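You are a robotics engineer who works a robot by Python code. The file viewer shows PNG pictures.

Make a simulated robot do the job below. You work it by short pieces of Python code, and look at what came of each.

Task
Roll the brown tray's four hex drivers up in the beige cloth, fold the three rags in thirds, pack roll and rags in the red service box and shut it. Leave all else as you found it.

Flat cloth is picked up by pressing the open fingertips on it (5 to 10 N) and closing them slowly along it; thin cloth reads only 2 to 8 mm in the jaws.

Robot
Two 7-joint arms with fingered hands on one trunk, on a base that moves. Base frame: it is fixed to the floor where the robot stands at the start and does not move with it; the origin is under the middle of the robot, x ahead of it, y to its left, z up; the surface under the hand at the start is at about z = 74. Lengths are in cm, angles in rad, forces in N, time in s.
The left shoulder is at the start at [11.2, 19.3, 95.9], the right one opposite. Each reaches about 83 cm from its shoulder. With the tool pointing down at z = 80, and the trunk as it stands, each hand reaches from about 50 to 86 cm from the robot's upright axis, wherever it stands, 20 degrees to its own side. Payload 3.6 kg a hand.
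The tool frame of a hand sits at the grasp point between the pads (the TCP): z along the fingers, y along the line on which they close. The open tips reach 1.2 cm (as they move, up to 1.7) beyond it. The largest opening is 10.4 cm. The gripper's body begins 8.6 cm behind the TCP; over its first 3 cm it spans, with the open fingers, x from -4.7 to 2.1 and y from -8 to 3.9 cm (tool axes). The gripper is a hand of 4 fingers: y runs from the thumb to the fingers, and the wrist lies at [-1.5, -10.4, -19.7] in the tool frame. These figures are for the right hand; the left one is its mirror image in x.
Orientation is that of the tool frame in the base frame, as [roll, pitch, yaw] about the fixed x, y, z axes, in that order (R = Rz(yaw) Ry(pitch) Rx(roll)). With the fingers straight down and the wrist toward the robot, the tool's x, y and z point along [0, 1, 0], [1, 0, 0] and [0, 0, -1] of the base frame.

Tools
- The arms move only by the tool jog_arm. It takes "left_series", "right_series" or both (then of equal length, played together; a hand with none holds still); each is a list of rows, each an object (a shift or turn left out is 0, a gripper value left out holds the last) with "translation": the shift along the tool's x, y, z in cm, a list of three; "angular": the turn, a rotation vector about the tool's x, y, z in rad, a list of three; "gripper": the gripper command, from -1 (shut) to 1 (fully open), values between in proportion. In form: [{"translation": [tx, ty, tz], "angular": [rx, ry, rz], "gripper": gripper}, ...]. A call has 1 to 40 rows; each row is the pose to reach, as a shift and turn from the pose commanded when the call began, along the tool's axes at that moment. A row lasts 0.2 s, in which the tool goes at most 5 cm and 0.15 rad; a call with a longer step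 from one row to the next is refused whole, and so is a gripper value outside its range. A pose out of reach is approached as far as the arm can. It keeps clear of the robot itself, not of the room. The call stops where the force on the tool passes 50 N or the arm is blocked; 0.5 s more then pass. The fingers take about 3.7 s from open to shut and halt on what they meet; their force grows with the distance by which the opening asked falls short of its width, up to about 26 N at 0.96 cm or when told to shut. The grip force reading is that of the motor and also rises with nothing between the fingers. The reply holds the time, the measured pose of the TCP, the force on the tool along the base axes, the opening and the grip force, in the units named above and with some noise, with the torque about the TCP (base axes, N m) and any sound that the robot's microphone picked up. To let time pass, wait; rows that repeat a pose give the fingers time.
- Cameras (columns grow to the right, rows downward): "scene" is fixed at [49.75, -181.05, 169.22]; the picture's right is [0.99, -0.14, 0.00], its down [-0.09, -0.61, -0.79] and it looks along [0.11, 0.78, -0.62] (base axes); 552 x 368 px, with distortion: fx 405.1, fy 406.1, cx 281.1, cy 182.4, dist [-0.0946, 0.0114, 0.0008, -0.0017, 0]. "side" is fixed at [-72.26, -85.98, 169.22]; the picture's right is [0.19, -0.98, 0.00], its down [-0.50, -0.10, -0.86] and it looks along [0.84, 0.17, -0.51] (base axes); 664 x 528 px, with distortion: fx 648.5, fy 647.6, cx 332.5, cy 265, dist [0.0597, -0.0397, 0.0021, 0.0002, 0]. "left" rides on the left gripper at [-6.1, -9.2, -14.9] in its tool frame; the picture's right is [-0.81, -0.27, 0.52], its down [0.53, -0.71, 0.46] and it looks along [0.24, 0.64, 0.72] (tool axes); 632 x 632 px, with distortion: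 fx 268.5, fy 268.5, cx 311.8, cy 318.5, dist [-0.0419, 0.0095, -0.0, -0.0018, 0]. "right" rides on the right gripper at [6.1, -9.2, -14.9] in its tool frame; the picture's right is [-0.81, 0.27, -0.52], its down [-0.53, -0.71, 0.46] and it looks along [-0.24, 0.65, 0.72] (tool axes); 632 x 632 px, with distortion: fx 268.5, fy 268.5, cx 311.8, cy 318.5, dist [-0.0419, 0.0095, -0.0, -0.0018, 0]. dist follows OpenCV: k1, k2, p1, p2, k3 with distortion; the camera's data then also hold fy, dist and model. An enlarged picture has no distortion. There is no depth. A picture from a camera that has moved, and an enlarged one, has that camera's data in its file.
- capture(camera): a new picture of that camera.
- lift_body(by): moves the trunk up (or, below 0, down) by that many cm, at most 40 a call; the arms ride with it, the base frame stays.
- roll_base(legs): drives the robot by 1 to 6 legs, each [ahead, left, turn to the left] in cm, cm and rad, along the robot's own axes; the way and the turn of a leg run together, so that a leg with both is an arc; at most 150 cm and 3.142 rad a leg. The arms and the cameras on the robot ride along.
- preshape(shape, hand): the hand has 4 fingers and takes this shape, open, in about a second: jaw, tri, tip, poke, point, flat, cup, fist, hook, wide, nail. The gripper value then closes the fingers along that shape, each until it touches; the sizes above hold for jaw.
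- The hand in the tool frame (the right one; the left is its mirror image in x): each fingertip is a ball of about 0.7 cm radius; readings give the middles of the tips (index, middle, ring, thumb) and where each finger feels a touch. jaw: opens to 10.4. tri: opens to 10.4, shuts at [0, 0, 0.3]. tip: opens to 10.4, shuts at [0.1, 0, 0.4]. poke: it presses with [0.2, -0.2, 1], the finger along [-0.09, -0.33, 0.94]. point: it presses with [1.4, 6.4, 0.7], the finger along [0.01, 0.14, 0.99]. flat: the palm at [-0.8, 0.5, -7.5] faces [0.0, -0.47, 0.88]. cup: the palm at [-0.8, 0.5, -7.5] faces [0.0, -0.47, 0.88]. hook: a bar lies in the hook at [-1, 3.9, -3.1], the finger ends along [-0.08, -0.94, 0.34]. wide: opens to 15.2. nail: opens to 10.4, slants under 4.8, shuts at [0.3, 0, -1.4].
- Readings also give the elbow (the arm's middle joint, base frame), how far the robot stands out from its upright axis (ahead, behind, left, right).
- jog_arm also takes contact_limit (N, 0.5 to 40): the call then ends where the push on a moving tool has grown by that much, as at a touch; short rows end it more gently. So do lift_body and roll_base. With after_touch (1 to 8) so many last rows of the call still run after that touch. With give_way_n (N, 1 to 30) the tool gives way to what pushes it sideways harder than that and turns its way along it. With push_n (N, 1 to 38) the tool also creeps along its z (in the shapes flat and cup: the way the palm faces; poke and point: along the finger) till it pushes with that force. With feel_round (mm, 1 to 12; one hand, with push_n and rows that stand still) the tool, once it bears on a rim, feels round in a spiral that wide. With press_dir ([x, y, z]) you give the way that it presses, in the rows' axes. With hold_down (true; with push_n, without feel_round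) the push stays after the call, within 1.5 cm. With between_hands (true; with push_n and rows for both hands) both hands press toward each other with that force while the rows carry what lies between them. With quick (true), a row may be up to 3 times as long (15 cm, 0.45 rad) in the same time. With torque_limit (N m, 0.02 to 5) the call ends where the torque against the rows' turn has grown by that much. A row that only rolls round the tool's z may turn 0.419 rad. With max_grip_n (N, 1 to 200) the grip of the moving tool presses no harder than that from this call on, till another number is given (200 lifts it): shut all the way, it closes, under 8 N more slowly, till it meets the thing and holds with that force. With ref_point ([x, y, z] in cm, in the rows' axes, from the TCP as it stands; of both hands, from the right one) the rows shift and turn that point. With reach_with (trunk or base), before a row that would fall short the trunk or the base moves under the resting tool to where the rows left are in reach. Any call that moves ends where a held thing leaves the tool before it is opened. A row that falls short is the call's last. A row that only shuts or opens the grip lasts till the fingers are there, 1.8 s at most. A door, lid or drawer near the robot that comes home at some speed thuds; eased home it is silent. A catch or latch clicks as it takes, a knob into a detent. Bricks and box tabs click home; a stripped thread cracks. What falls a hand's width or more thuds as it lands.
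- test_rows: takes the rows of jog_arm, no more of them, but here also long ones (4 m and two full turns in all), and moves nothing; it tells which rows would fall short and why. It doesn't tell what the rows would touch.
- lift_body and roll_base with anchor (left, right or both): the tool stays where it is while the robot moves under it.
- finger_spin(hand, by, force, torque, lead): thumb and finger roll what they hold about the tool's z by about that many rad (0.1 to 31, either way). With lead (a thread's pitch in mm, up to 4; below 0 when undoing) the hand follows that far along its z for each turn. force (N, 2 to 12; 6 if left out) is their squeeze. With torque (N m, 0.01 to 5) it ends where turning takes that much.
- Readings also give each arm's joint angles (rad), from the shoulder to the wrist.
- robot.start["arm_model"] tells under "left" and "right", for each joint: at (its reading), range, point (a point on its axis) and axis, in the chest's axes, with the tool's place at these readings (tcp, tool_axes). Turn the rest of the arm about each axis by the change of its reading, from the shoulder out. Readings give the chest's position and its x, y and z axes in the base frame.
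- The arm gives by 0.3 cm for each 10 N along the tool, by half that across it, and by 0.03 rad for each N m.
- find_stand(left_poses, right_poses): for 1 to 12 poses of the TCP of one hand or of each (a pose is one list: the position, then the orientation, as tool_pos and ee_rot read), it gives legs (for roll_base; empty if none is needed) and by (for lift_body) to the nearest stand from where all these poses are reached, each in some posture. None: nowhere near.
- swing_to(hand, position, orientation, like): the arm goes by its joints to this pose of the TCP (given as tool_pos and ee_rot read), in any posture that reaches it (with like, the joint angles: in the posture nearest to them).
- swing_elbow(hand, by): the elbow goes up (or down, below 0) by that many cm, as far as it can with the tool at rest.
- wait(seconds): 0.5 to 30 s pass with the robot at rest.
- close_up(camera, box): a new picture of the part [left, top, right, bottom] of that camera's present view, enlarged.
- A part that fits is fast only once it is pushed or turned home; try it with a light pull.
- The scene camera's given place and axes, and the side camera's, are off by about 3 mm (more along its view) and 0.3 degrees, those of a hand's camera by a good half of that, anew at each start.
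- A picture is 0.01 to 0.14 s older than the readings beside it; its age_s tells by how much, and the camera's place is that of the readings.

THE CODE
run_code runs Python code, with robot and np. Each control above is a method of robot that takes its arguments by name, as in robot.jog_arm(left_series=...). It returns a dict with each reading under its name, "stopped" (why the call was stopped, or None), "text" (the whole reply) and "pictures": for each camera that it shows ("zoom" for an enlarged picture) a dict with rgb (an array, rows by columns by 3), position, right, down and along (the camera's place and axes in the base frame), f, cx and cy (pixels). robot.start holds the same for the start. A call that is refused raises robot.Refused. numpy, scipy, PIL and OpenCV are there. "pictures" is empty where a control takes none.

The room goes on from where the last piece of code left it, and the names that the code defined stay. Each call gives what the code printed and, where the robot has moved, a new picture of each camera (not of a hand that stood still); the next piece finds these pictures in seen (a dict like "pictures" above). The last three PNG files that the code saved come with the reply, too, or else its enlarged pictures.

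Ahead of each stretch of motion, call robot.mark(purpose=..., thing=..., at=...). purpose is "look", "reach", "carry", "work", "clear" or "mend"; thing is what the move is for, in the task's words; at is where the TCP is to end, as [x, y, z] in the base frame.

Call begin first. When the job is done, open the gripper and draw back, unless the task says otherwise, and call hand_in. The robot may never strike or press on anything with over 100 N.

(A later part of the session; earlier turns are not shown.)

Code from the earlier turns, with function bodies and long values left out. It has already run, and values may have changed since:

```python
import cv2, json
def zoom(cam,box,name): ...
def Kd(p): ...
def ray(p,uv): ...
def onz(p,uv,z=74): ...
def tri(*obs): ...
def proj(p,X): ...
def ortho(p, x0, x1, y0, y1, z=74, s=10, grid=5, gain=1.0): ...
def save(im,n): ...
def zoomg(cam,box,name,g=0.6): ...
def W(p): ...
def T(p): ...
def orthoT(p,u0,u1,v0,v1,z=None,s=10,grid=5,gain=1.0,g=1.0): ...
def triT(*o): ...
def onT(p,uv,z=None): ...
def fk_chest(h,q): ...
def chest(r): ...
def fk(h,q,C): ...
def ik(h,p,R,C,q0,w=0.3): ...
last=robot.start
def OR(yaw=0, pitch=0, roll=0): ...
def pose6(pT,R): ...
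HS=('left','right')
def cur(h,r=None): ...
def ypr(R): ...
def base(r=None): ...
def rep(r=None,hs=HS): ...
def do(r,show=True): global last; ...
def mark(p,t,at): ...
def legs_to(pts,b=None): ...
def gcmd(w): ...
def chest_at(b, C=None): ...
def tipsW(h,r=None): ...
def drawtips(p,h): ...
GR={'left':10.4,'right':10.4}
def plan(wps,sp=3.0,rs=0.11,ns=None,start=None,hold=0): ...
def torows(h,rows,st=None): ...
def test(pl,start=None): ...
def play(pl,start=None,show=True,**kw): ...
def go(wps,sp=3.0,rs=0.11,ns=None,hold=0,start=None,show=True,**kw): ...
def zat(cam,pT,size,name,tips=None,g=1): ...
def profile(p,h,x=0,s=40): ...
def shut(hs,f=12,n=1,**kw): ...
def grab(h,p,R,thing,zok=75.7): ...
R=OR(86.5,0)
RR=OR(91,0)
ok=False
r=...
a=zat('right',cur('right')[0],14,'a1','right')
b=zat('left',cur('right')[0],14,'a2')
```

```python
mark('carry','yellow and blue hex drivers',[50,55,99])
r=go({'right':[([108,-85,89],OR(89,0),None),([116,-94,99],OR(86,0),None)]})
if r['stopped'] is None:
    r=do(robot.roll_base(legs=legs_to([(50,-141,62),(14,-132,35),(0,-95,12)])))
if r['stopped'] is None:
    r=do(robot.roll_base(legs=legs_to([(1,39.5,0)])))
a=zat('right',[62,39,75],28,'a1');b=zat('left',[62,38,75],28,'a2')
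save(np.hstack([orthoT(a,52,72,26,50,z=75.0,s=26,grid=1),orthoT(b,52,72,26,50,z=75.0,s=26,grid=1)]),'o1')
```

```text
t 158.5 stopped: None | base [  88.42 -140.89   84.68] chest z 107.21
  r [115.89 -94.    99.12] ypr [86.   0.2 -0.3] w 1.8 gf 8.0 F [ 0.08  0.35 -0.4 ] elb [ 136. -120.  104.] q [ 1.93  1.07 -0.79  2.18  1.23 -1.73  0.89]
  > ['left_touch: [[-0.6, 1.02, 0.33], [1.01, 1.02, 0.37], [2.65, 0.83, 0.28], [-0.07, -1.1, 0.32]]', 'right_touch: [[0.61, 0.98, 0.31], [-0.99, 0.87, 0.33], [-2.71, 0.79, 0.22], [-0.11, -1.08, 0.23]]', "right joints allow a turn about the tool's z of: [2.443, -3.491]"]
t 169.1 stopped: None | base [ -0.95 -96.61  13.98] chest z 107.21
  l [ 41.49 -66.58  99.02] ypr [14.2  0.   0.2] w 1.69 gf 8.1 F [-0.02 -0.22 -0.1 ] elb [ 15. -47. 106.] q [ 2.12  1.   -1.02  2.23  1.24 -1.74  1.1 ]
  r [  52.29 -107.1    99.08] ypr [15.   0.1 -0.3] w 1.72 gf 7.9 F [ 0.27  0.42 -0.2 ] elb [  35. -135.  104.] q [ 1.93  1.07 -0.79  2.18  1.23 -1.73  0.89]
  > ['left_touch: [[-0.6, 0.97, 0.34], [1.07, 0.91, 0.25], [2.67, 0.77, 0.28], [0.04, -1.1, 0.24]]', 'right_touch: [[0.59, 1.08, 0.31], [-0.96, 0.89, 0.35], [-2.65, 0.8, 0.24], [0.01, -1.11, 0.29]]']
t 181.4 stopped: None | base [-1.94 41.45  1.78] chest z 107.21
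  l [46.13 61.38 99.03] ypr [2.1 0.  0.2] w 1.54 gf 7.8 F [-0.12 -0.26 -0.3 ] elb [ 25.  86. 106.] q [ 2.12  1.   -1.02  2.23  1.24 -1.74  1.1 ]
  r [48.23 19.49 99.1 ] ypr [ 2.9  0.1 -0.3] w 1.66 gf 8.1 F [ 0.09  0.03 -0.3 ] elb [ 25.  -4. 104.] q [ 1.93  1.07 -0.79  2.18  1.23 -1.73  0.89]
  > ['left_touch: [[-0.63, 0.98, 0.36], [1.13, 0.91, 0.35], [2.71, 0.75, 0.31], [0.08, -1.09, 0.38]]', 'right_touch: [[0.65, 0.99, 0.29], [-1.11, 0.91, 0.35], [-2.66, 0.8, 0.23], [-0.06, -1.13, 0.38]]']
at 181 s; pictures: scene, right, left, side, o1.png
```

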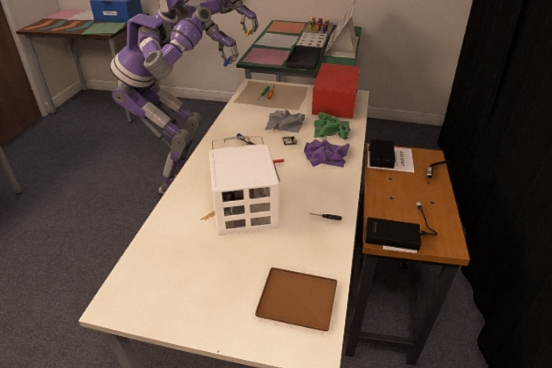

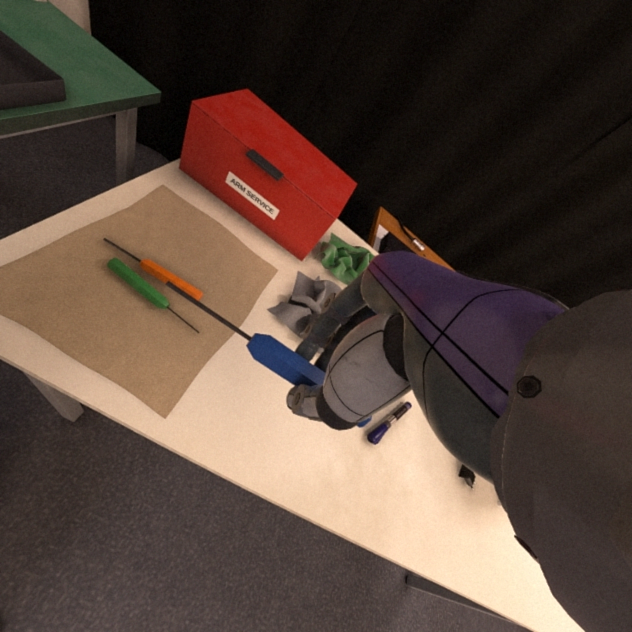

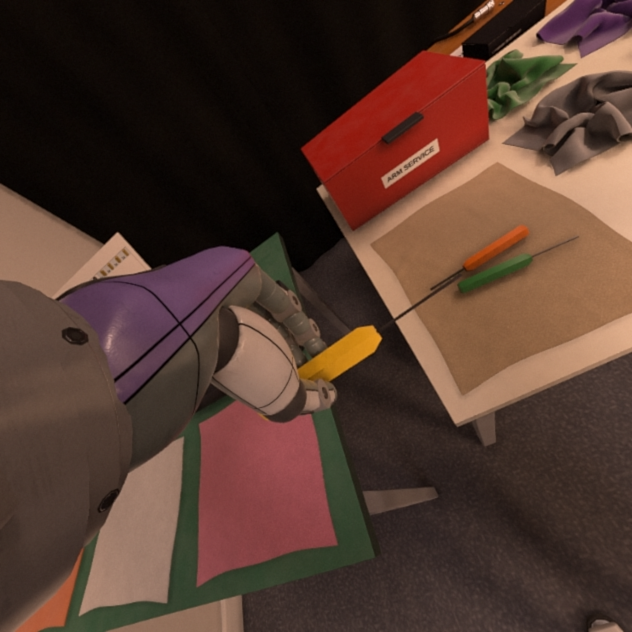

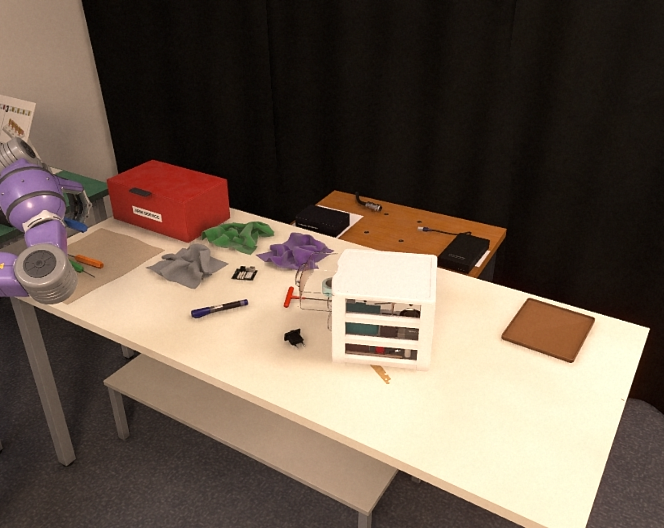

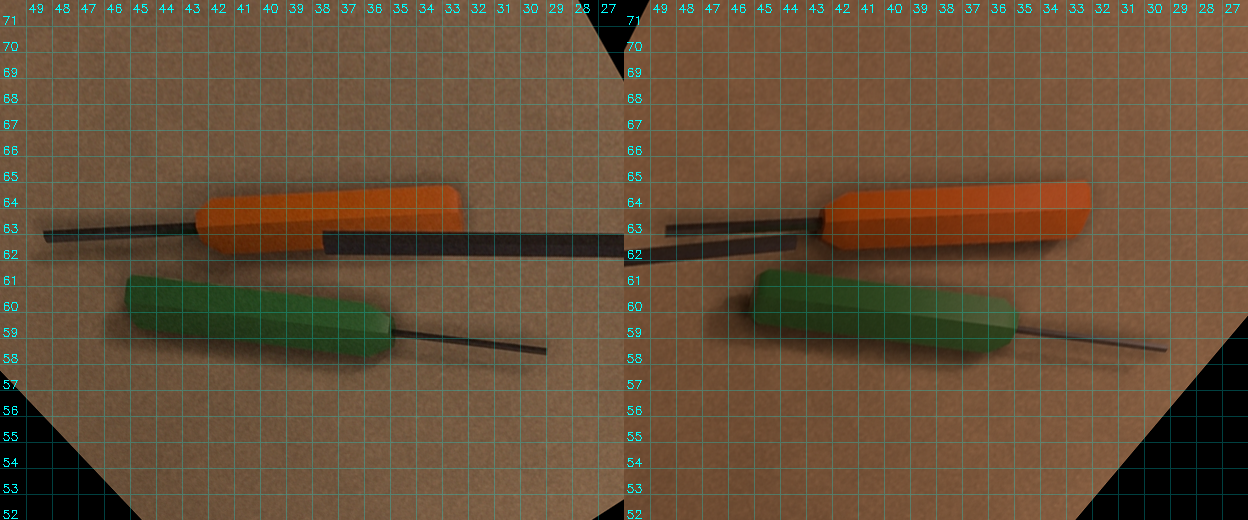

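```python
mark('carry','blue hex driver',[61.6,36.8,77.2])
RR=OR(1.5,0)
r=go({'right':[([59.5,34,85],RR,None),([61.6,36.8,78.8],RR,None)],'left':[([52,62,93],OR(-1,0),None),([55,62,90],OR(-3,0),None)]})
if r['stopped'] is None:
    r=go({'right':[([61.6,36.8,76.2],RR,None)]},ns=[6],contact_limit=1.5)
a=zat('right',cur('right')[0],16,'a1','right');b=zat('left',cur('right')[0],18,'a2')
save(np.hstack([a['im'],b['im']]),'o2')
```

```text
t 184.4 stopped: None | base [-1.94 41.45  1.78] chest z 107.29
  r [61.61 36.89 78.73] ypr [ 1.6 -0.1  0.1] w 1.58 gf 7.8 F [0.02 0.22 0.  ] elb [35. 12. 94.] q [ 1.72  0.46 -1.17  1.6   0.62 -1.41  1.02]
  l [55.04 62.02 89.95] ypr [-2.9  0.  -0.3] w 1.58 gf 8.2 F [ 0.05 -0.41 -0.1 ] elb [ 26.  85. 102.] q [ 1.92  0.94 -1.12  1.95  1.02 -1.42  0.86]
  > ['left_touch: [[-0.57, 0.99, 0.29], [1.12, 0.9, 0.3], [2.64, 0.79, 0.3], [0.09, -1.14, 0.38]]', 'right_touch: [[0.62, 1.05, 0.34], [-1.0, 0.88, 0.3], [-2.65, 0.77, 0.3], [-0.04, -1.02, 0.39]]', "left joints allow a turn about the tool's z of: [3.142, -2.618]", "right joints allow a turn about the tool's z of: [1.745, -1.92]"]
t 186.1 stopped: stopped in row 6 (right hand): the force on the tool changed by as much as was asked; the commanded pose now lies on the row's line, as far along as the tool got | base [-1.94 41.45  1.78] chest z 107.26
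  r [61.6  36.76 77.11] ypr [ 1.6 -0.1  0.1] w 1.63 gf 8.1 F [-0.03  0.09  0.2 ] elb [35. 12. 94.] q [ 1.71  0.46 -1.19  1.58  0.6  -1.37  1.03]
  > ['left_touch: [[-0.58, 1.05, 0.32], [1.1, 0.89, 0.34], [2.78, 0.82, 0.25], [0.09, -1.1, 0.41]]', 'right_touch: [[0.62, 0.97, 0.36], [-1.16, 0.84, 0.23], [-2.69, 0.83, 0.24], [-0.07, -1.06, 0.44]]', "right joints allow a turn about the tool's z of: [1.745, -1.92]", "stopped in row 6 (right hand): the force on the tool changed by as much as was asked; the commanded pose now lies on the row's line, as far along as the tool got"]
at 186 s; pictures: scene, right, left, side, o2.png
```

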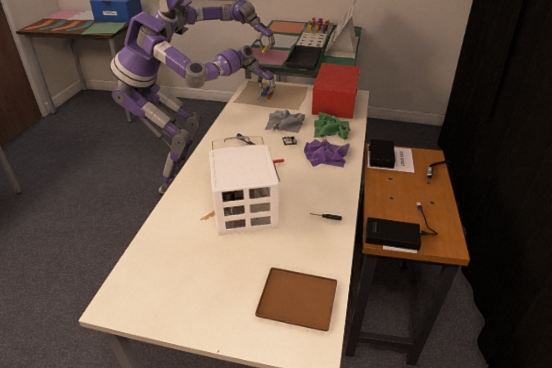

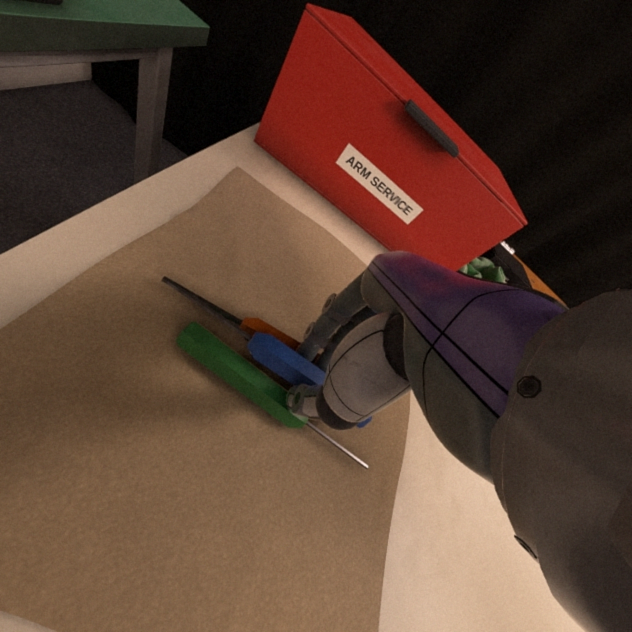

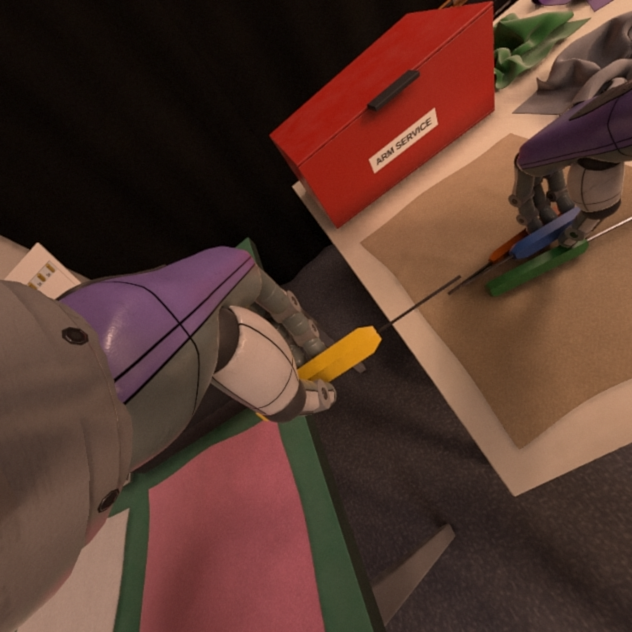

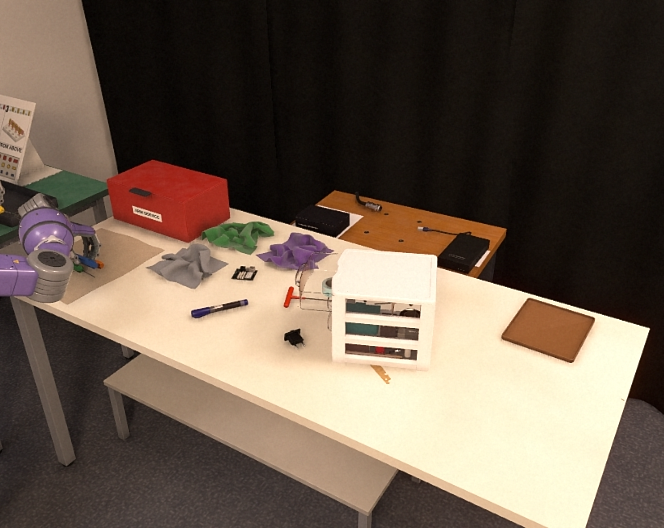

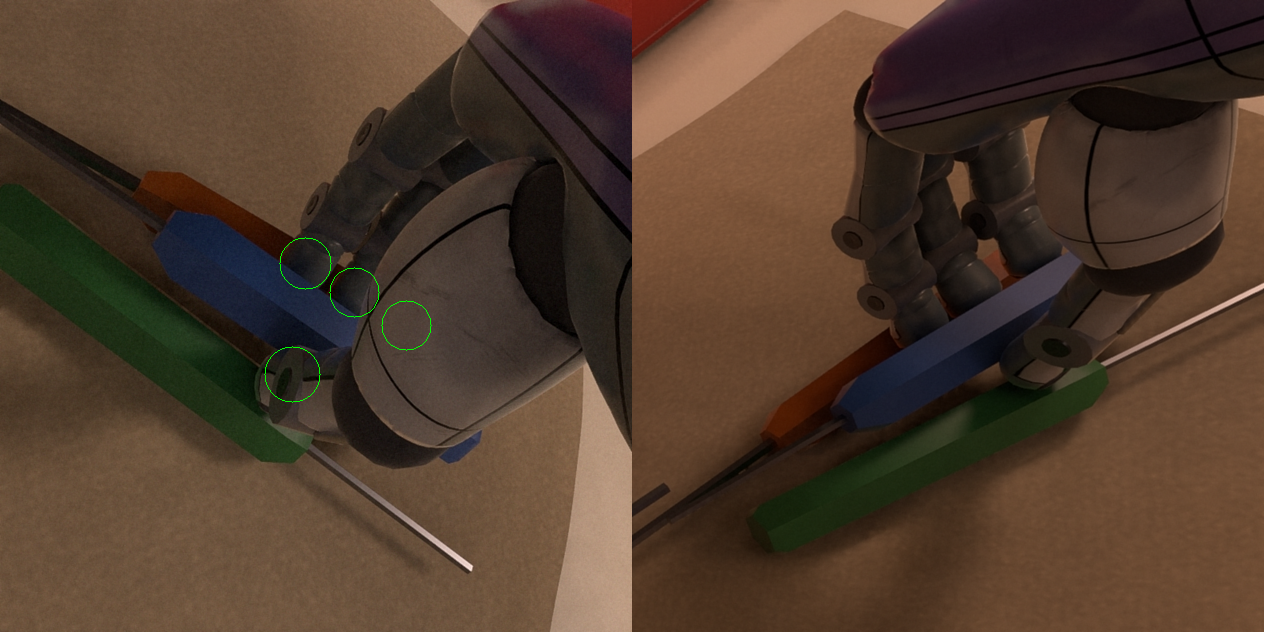

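```python
mark('clear','blue hex driver',[53,17,84])
p,R=cur('right')
go({'right':[(p+[0,0,.2],R,2.8),(None,None,None),(p+[0,0,4],R,None)]},ns=[2,2,3])
mark('carry','yellow hex driver',[61.6,40,78.5])
go({'right':[([57,24,85],OR(3,0),3.5),([54,16,85],OR(5,0),4)],'left':[([58,53,87],OR(-4,0),None),([61.6,40.2,81.5],OR(-4,0),None)]})
a=zat('right',[62,39,75],24,'a1');b=zat('left',[62,38,75],24,'a2')
save(np.hstack([a['im'],b['im']]),'o2')
save(np.hstack([orthoT(a,52,72,26,50,z=75.1,s=26,grid=1),orthoT(b,52,72,26,50,z=75.1,s=26,grid=1)]),'o1')
```

```text
t 188.9 stopped: None | base [-1.94 41.45  1.78] chest z 107.26
  r [61.56 36.75 81.1 ] ypr [ 1.4 -0.1  0.1] w 2.65 gf 0.0 F [0.09 0.03 0.4 ] elb [35. 12. 95.] q [ 1.76  0.46 -1.15  1.62  0.65 -1.45  1.01]
  > ['left_touch: [[-0.63, 1.02, 0.35], [1.13, 0.85, 0.44], [2.66, 0.84, 0.28], [0.07, -1.09, 0.36]]', "right joints allow a turn about the tool's z of: [1.745, -1.92]"]
t 191.7 stopped: None | base [-1.94 41.45  1.78] chest z 107.23
  r [54.05 16.05 85.02] ypr [ 5.1  0.4 -0.4] w 3.72 gf 0.1 F [0.12 0.26 0.1 ] elb [ 22.  -5. 100.] q [ 1.65  1.16 -0.98  2.02  0.98 -1.26  0.76]
  l [61.6  40.16 81.55] ypr [-3.8  0.  -0.2] w 1.61 gf 8.3 F [ 0.01 -0.32  0.2 ] elb [36. 67. 98.] q [ 1.89  0.26 -1.32  1.46  0.72 -1.38  1.06]
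  > ['left_touch: [[-0.57, 0.96, 0.25], [1.08, 0.94, 0.47], [2.63, 0.87, 0.26], [0.07, -1.16, 0.37]]', "left joints allow a turn about the tool's z of: [1.745, -1.396]", "right joints allow a turn about the tool's z of: [2.443, -3.316]"]
at 192 s; pictures: scene, right, left, side, o2.png, o1.png
```

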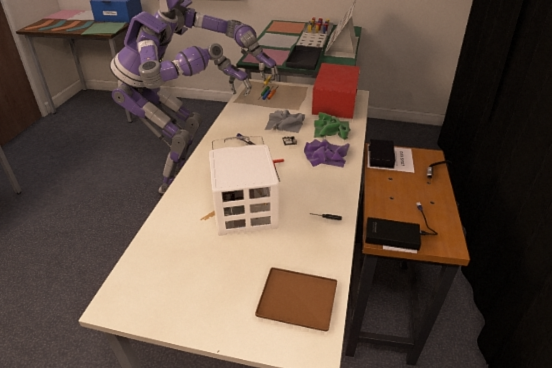

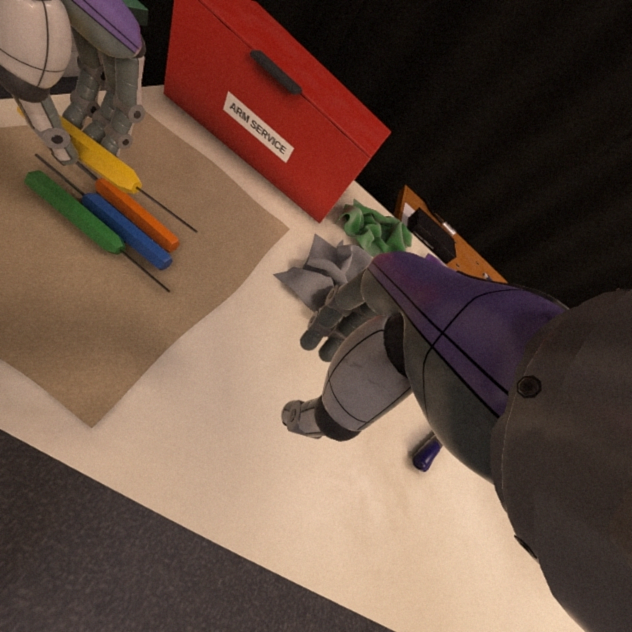

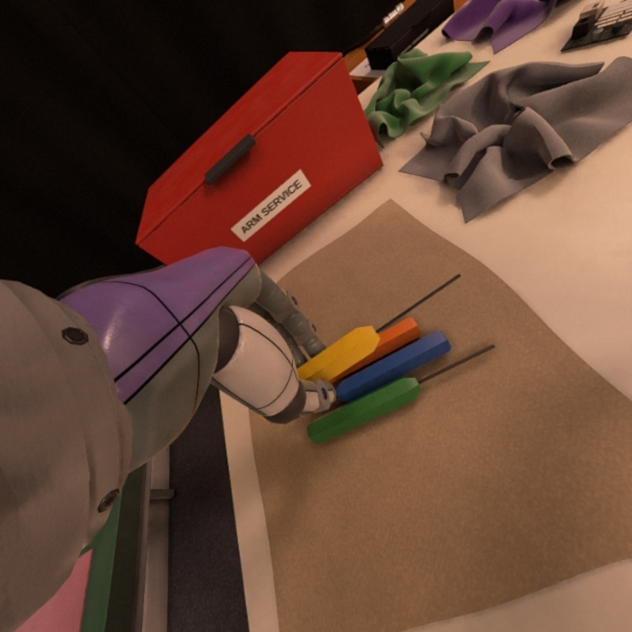

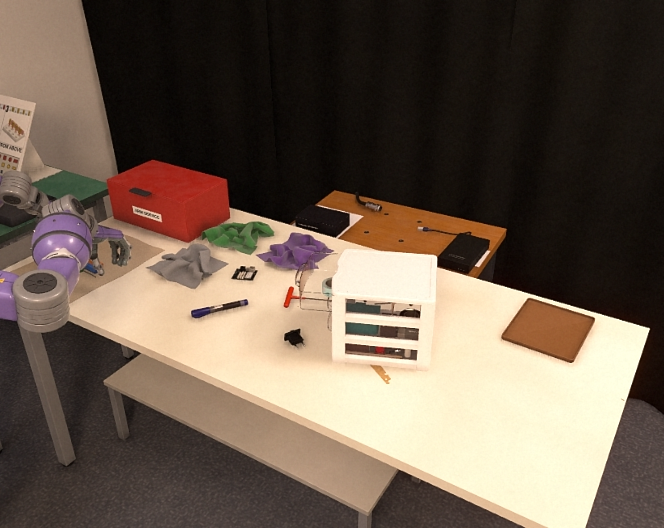

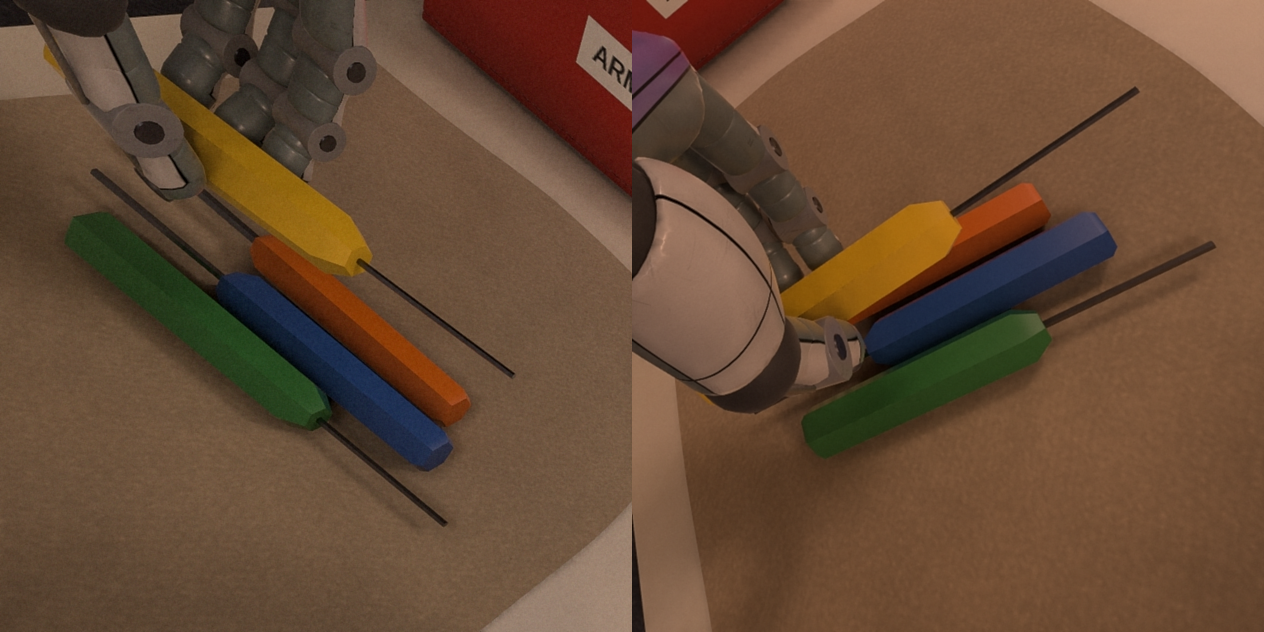

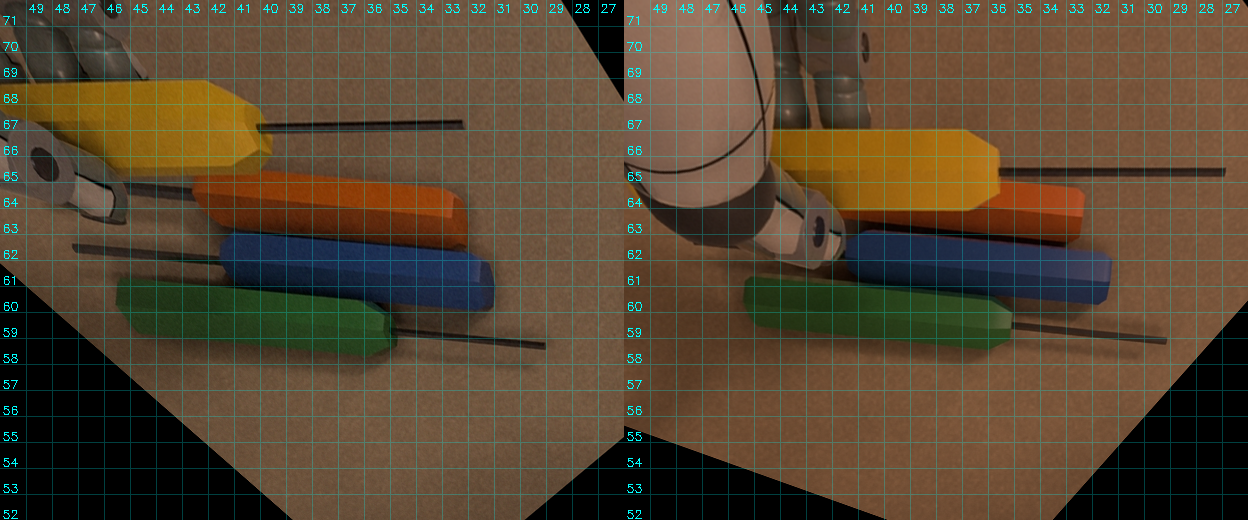

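```python
R=OR(-8,0)
r=go({'left':[([63.1,39.6,78.6],R,None),([63.1,39.6,76.4],R,None)]},ns=[4,6],contact_limit=1.5)
p,_=cur('left')
a=zat('left',cur('left')[0],16,'a1','left');b=zat('right',cur('left')[0],18,'a2')
save(np.hstack([a['im'],b['im']]),'o2')
```

```text
t 194.6 stopped: stopped in row 9 (left hand): the force on the tool changed by as much as was asked; the commanded pose now lies on the row's line, as far along as the tool got | base [-1.94 41.45  1.78] chest z 107.23
  l [63.13 39.68 77.09] ypr [-8.2 -0.   0.2] w 1.68 gf 7.9 F [-0.33 -0.55  0.6 ] elb [36. 66. 96.] q [ 1.83  0.23 -1.34  1.34  0.69 -1.23  0.96]
  > ['left_touch: [[-0.59, 1.02, 0.33], [1.16, 0.88, 0.32], [2.55, 0.66, 0.31], [0.08, -1.12, 0.36]]', "left joints allow a turn about the tool's z of: [1.396, -1.222]", "stopped in row 9 (left hand): the force on the tool changed by as much as was asked; the commanded pose now lies on the row's line, as far along as the tool got"]
at 195 s; pictures: scene, left, side, o2.png
```

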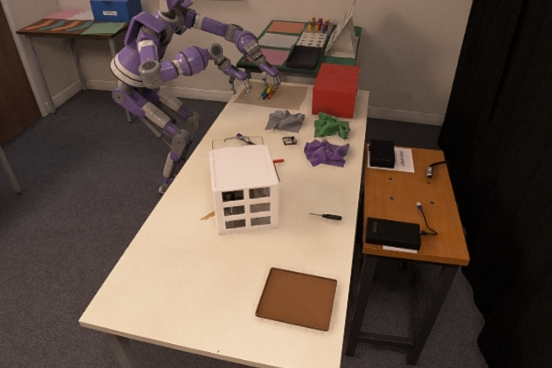

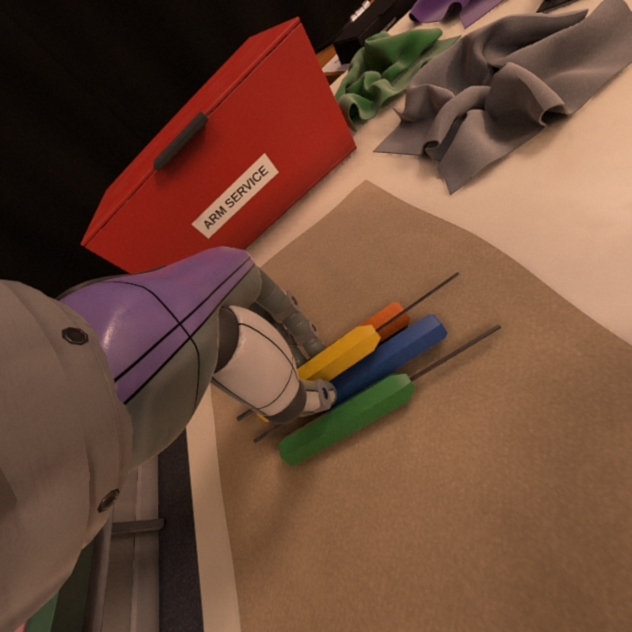

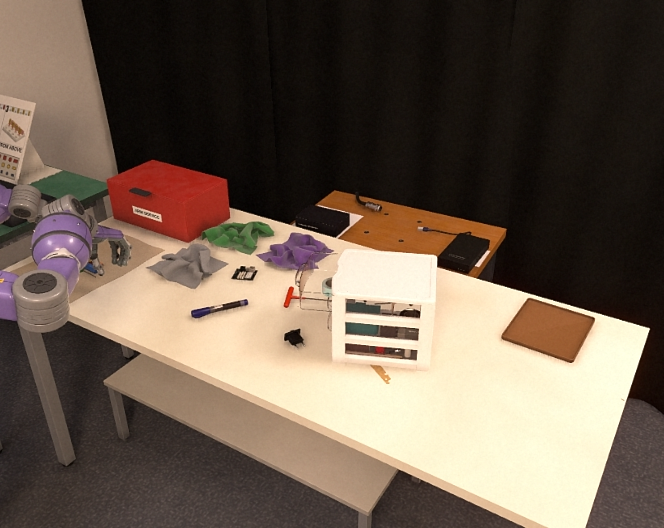

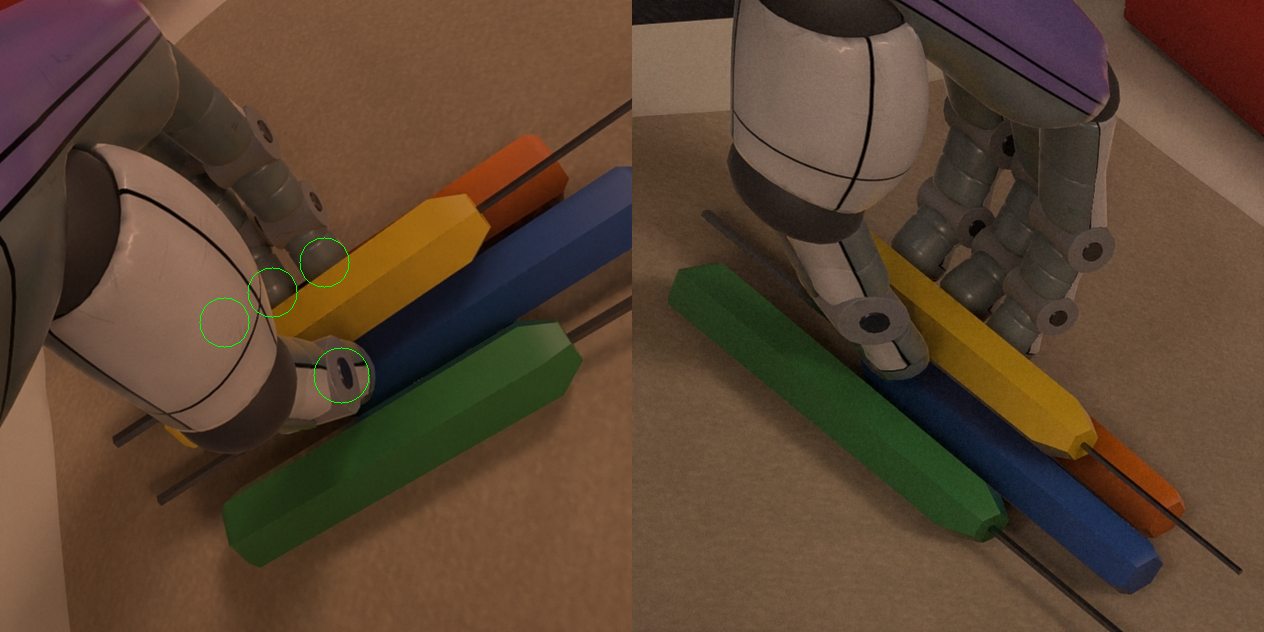

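```python
mark('clear','yellow hex driver',[55,48,82])
p,R=cur('left')
go({'left':[(p+[0,0,.15],R,2.9),(None,None,None),(p+[0,0,4],R,None)]},ns=[2,2,3])
mark('reach','beige cloth',[49.7,48.3,75.3])
RL=OR(-6,0);RR=OR(6,0)
go({'left':[([55,47,82],RL,None),([50.0,48.3,78.5],RL,2.9)],'right':[([51.5,21,82],RR,3.2),([49.4,29.2,78.5],RR,2.9)]})
a=zat('right',[53,36,75],34,'a1');b=zat('left',[53,41,75],34,'a2')
save(np.hstack([a['im'],b['im']]),'o2')
save(np.hstack([orthoT(a,42,70,22,56,z=74.1,s=19,grid=1),orthoT(b,42,70,22,56,z=74.1,s=19,grid=1)]),'o1')
```

```text
t 197.3 stopped: None | base [-1.94 41.45  1.78] chest z 107.23
  l [63.11 39.67 81.06] ypr [-8.2 -0.   0.2] w 2.86 gf 0.0 F [-0.02 -0.22  0.1 ] elb [36. 66. 98.] q [ 1.88  0.23 -1.29  1.37  0.73 -1.31  0.94]
  > ["left joints allow a turn about the tool's z of: [1.396, -1.222]"]
t 199.6 stopped: None | base [-1.94 41.45  1.78] chest z 107.26
  l [49.98 48.34 78.51] ypr [-6.2  0.2 -0. ] w 2.86 gf 0.0 F [ 0.39 -0.18  0.2 ] elb [30. 78. 95.] q [ 1.72  0.65 -1.32  2.08  0.63 -1.48  1.21]
  r [49.39 29.27 78.48] ypr [ 5.9 -0.1  0.1] w 2.94 gf 0.1 F [0.41 0.05 0.  ] elb [27.  1. 94.] q [ 1.55  0.87 -1.13  2.19  0.64 -1.46  1.11]
  > ["left joints allow a turn about the tool's z of: [3.84, -1.92]", "right joints allow a turn about the tool's z of: [1.745, -3.84]"]
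at 200 s; pictures: scene, right, left, side, o2.png, o1.png
```

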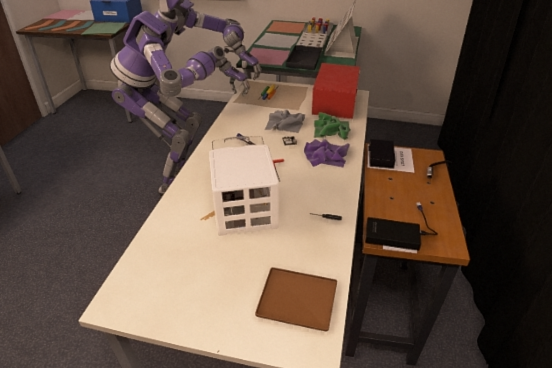

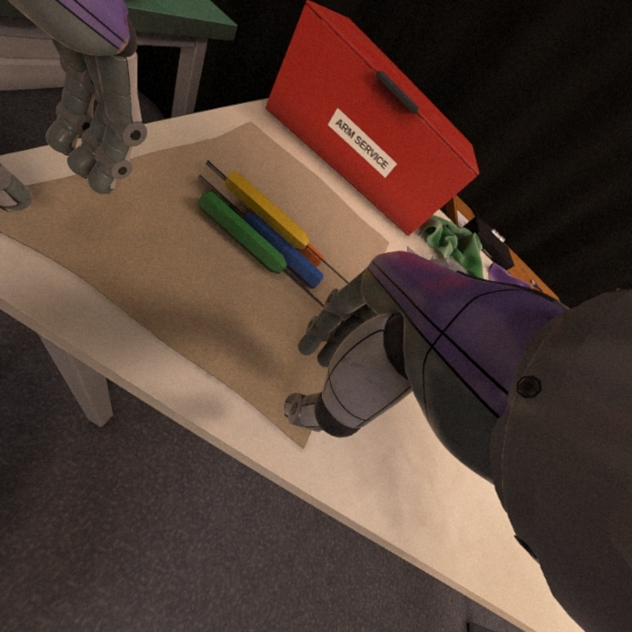

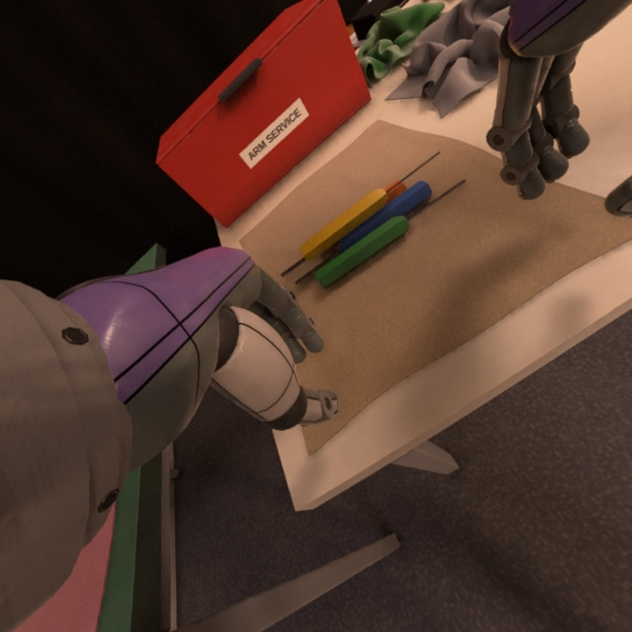

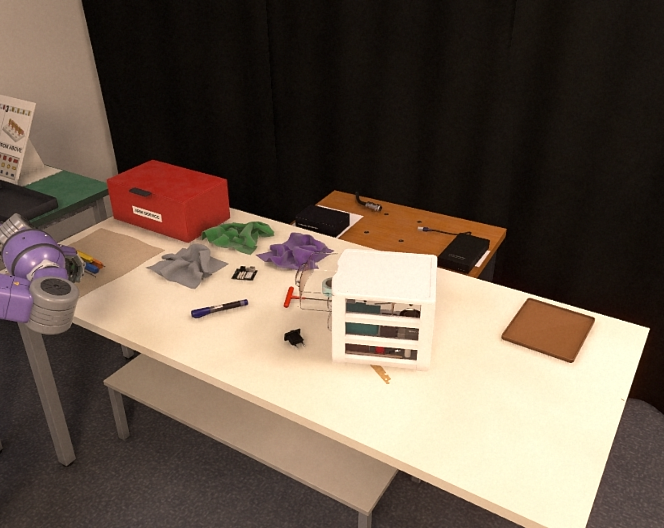

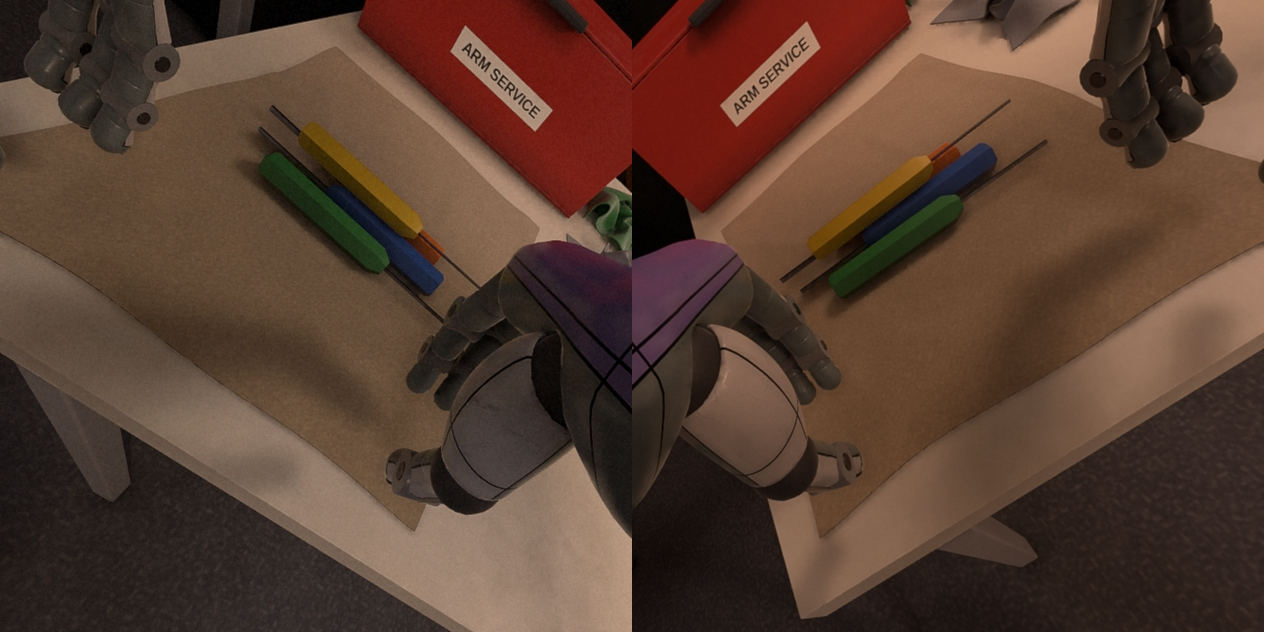

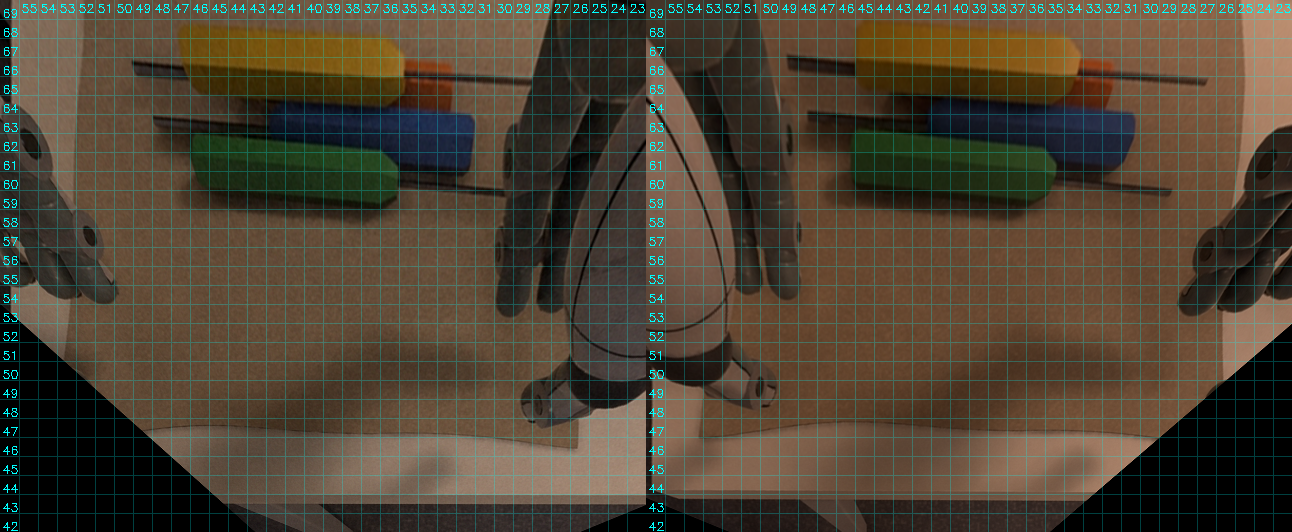

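```python
go({'left':[([50.0,48.3,75.4],RL,None)],'right':[([49.2,29.2,75.4],RR,None)]},ns=[4])
def pinch(hs,push=6,f=15,n=8,pre=2):
    ser={}
    for h in hs:
        w=GR[h];ser[h+'_series']=[{}]*pre+[{'gripper':gcmd(w*(1-(i+1)/n))} for i in range(n)]+[{'gripper':-1}]
    r=robot.jog_arm(**ser,push_n=push,max_grip_n=f);do(r,False)
    for h in hs: GR[h]=0
    rep(last,hs);return r
pinch(HS)
a=zat('right',cur('right')[0],16,'a1');b=zat('left',cur('left')[0],16,'a2')
c=zat('left',cur('right')[0],14,'a3');d=zat('right',cur('left')[0],14,'a4')
save(np.vstack([np.hstack([b['im'],a['im']]),np.hstack([d['im'],c['im']])]),'o2')
```

```text
t 200.8 stopped: None | base [-1.94 41.45  1.78] chest z 107.26
  l [49.98 48.24 75.38] ypr [-5.8 -0.3 -0.1] w 2.86 gf 0.1 F [ 0.17 -0.47  0.6 ] elb [30. 78. 94.] q [ 1.66  0.64 -1.35  2.04  0.57 -1.43  1.22]
  r [49.21 29.14 75.44] ypr [ 5.9 -0.1  0.1] w 2.93 gf 0.1 F [0.28 0.1  0.  ] elb [26.  1. 93.] q [ 1.49  0.87 -1.15  2.16  0.56 -1.4   1.12]
  > ["left joints allow a turn about the tool's z of: [3.84, -1.92]", "right joints allow a turn about the tool's z of: [1.92, -3.84]"]
t 204.5 stopped: None | base [-1.93 41.45  1.78] chest z 107.27
  l [49.99 48.16 75.13] ypr [-5.8 -0.  -0.2] w 0.72 gf 15.4 F [ 0.45 -1.22  6.9 ] elb [29. 78. 93.] q [ 1.65  0.64 -1.35  2.04  0.56 -1.42  1.22]
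  r [49.29 29.15 75.18] ypr [ 5.9  0.5 -0.2] w 0.56 gf 14.6 F [0.69 1.   6.6 ] elb [26.  1. 93.] q [ 1.48  0.86 -1.15  2.16  0.55 -1.39  1.12]
  > ['left_mean force: [0.15, -0.66, 5.23]', 'right_mean force: [0.72, 0.35, 5.46]', "left joints allow a turn about the tool's z of: [3.84, -1.92]", "right joints allow a turn about the tool's z of: [1.92, -3.84]"]
at 205 s; pictures: scene, right, left, side, o2.png
```

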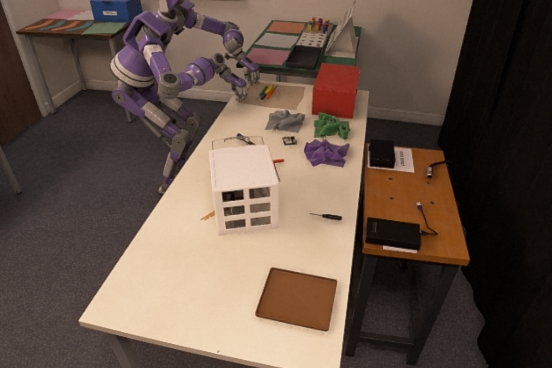

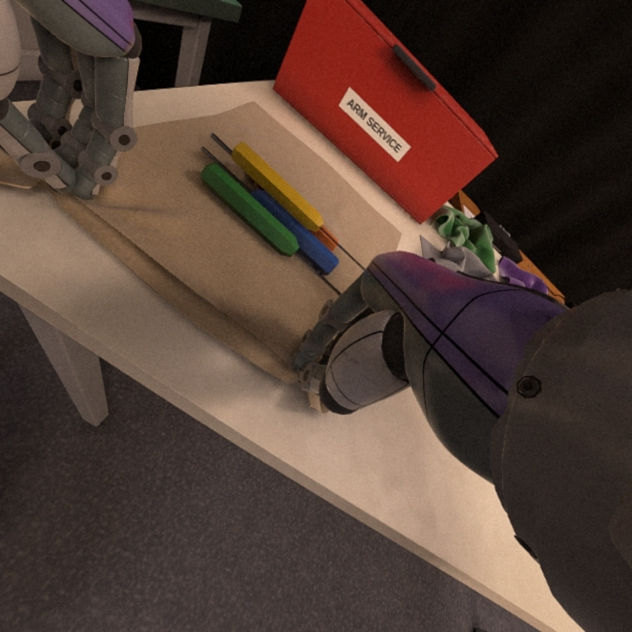

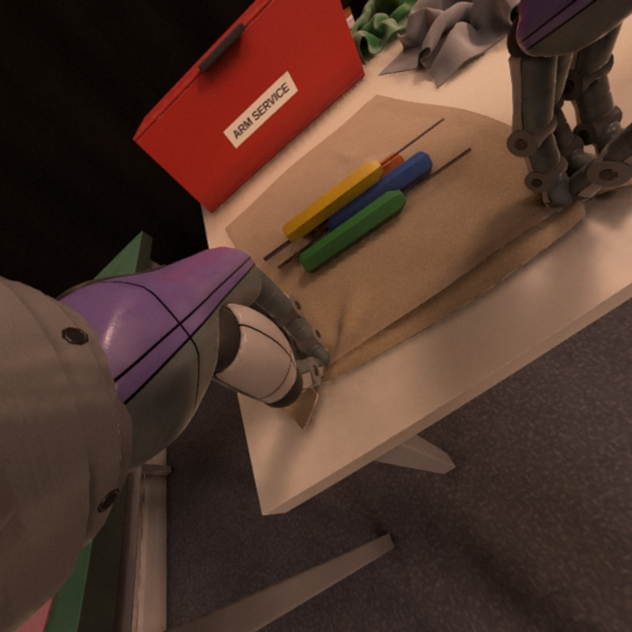

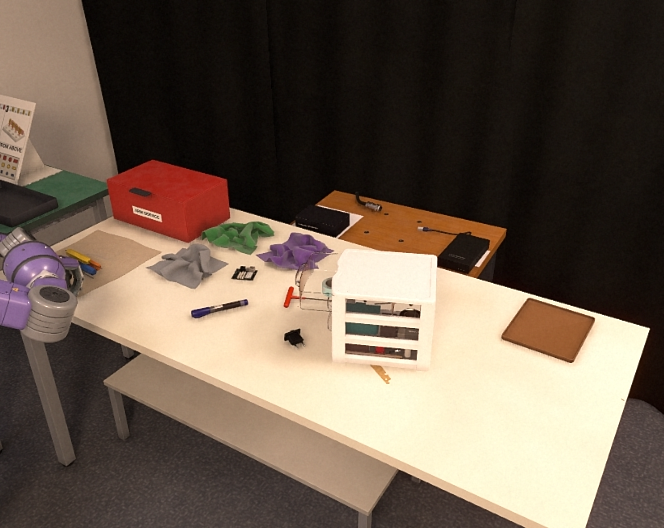

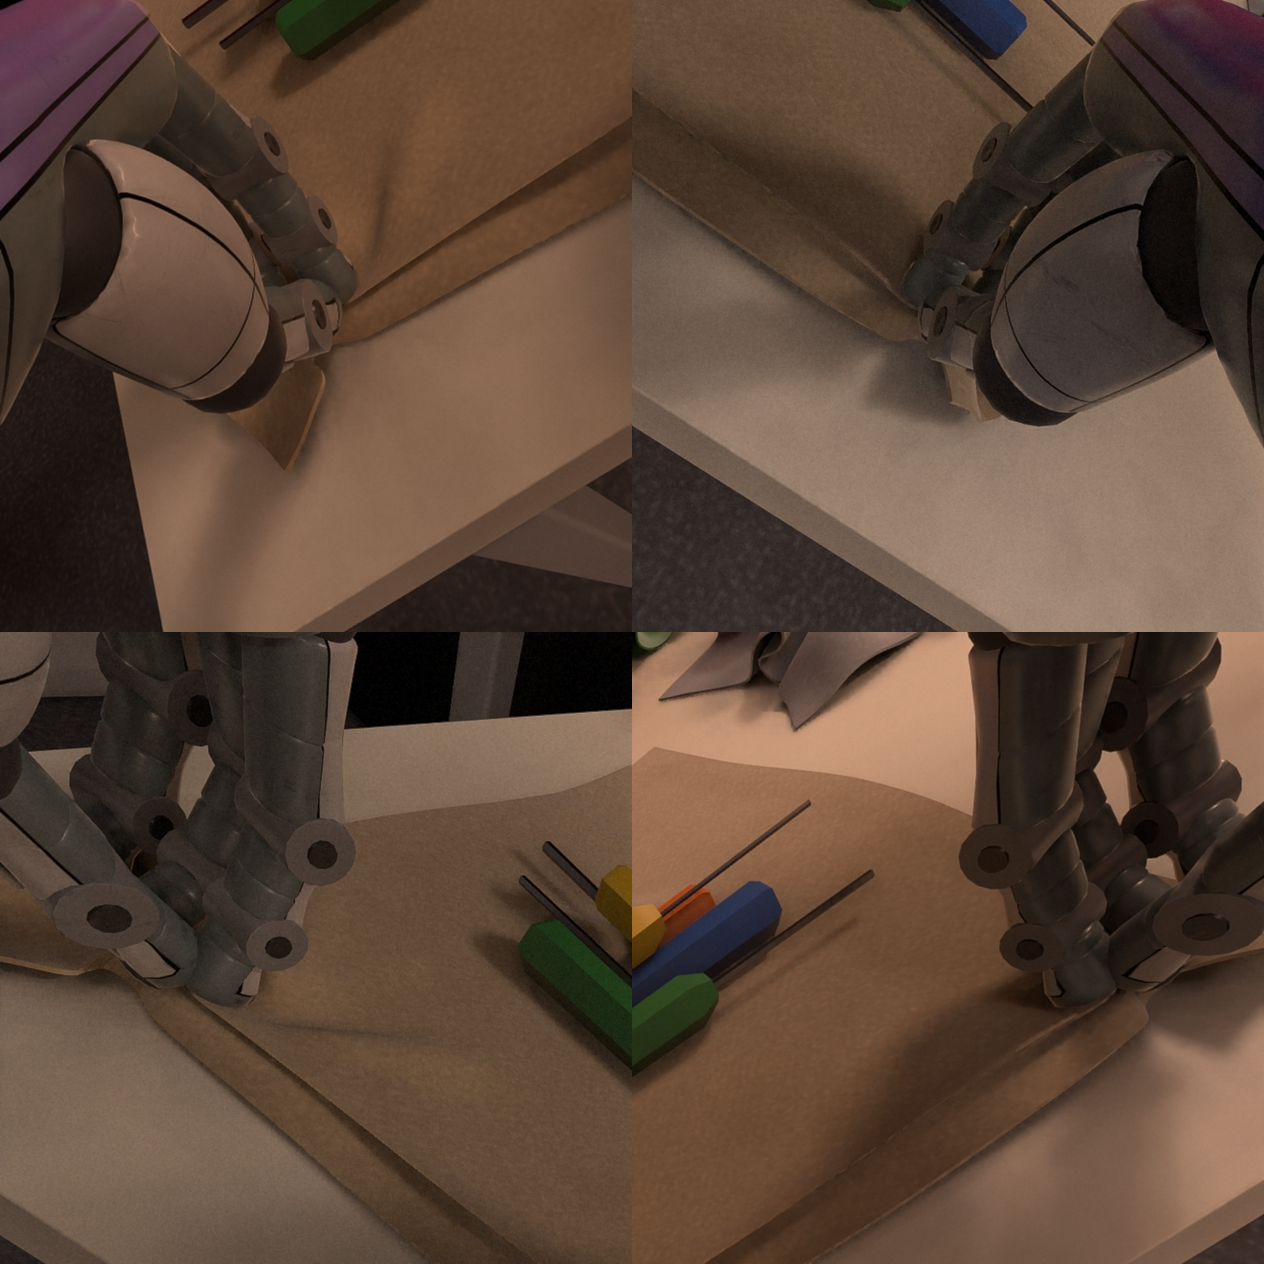

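```python
mark('work','beige cloth',[64,48,78])
go({'left':[([50.6,48.2,77.5],RL,None),([52.3,48.2,80],RL,None)],'right':[([49.9,29.15,77.5],RR,None),([51.6,29.15,80],RR,None)]},ns=[4,3])
def four(size=24,c=None,g=.8):
    c=(cur('left')[0]+cur('right')[0])/2 if c is None else np.array(c,float)
    a=zat('left',c,size,'a1',g=g);b=zat('right',c,size,'a2',g=g)
    s1=zat('scene',c,size,'a3',g=g);s2=zat('side',c,size,'a4',g=g)
    f=lambda im:cv2.resize(im,(632,int(632*im.shape[0]/im.shape[1])))
    u,v=f(s1['im']),f(s2['im']);H=max(len(u),len(v));pad=lambda im:np.pad(im,((0,H-len(im)),(0,0),(0,0)))
    save(np.vstack([np.hstack([a['im'],b['im']]),np.hstack([pad(u),pad(v)])]),'o2')
four(30,[55,38.7,77])
```

```text
t 206.5 stopped: stopped in row 4 (left hand): the held thing left the tool; the commanded pose is now the measured one | base [-1.94 41.45  1.78] chest z 107.26
  l [50.53 48.26 76.95] ypr [-5.8 -0.3 -0.1] w 0.0 gf 2.9 F [-0.07 -0.67 -0.1 ] elb [30. 78. 94.] q [ 1.68  0.64 -1.32  2.04  0.6  -1.45  1.19]
  r [49.82 29.09 77.05] ypr [ 5.9 -0.4  0.2] w 0.0 gf 3.1 F [ 0.15  0.16 -0.3 ] elb [27.  1. 93.] q [ 1.52  0.86 -1.12  2.15  0.62 -1.42  1.09]
  > ["left joints allow a turn about the tool's z of: [3.84, -1.92]", "right joints allow a turn about the tool's z of: [1.92, -3.84]", 'stopped in row 4 (left hand): the held thing left the tool; the commanded pose is now the measured one']
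at 206 s; pictures: scene, right, left, side, o2.png
```

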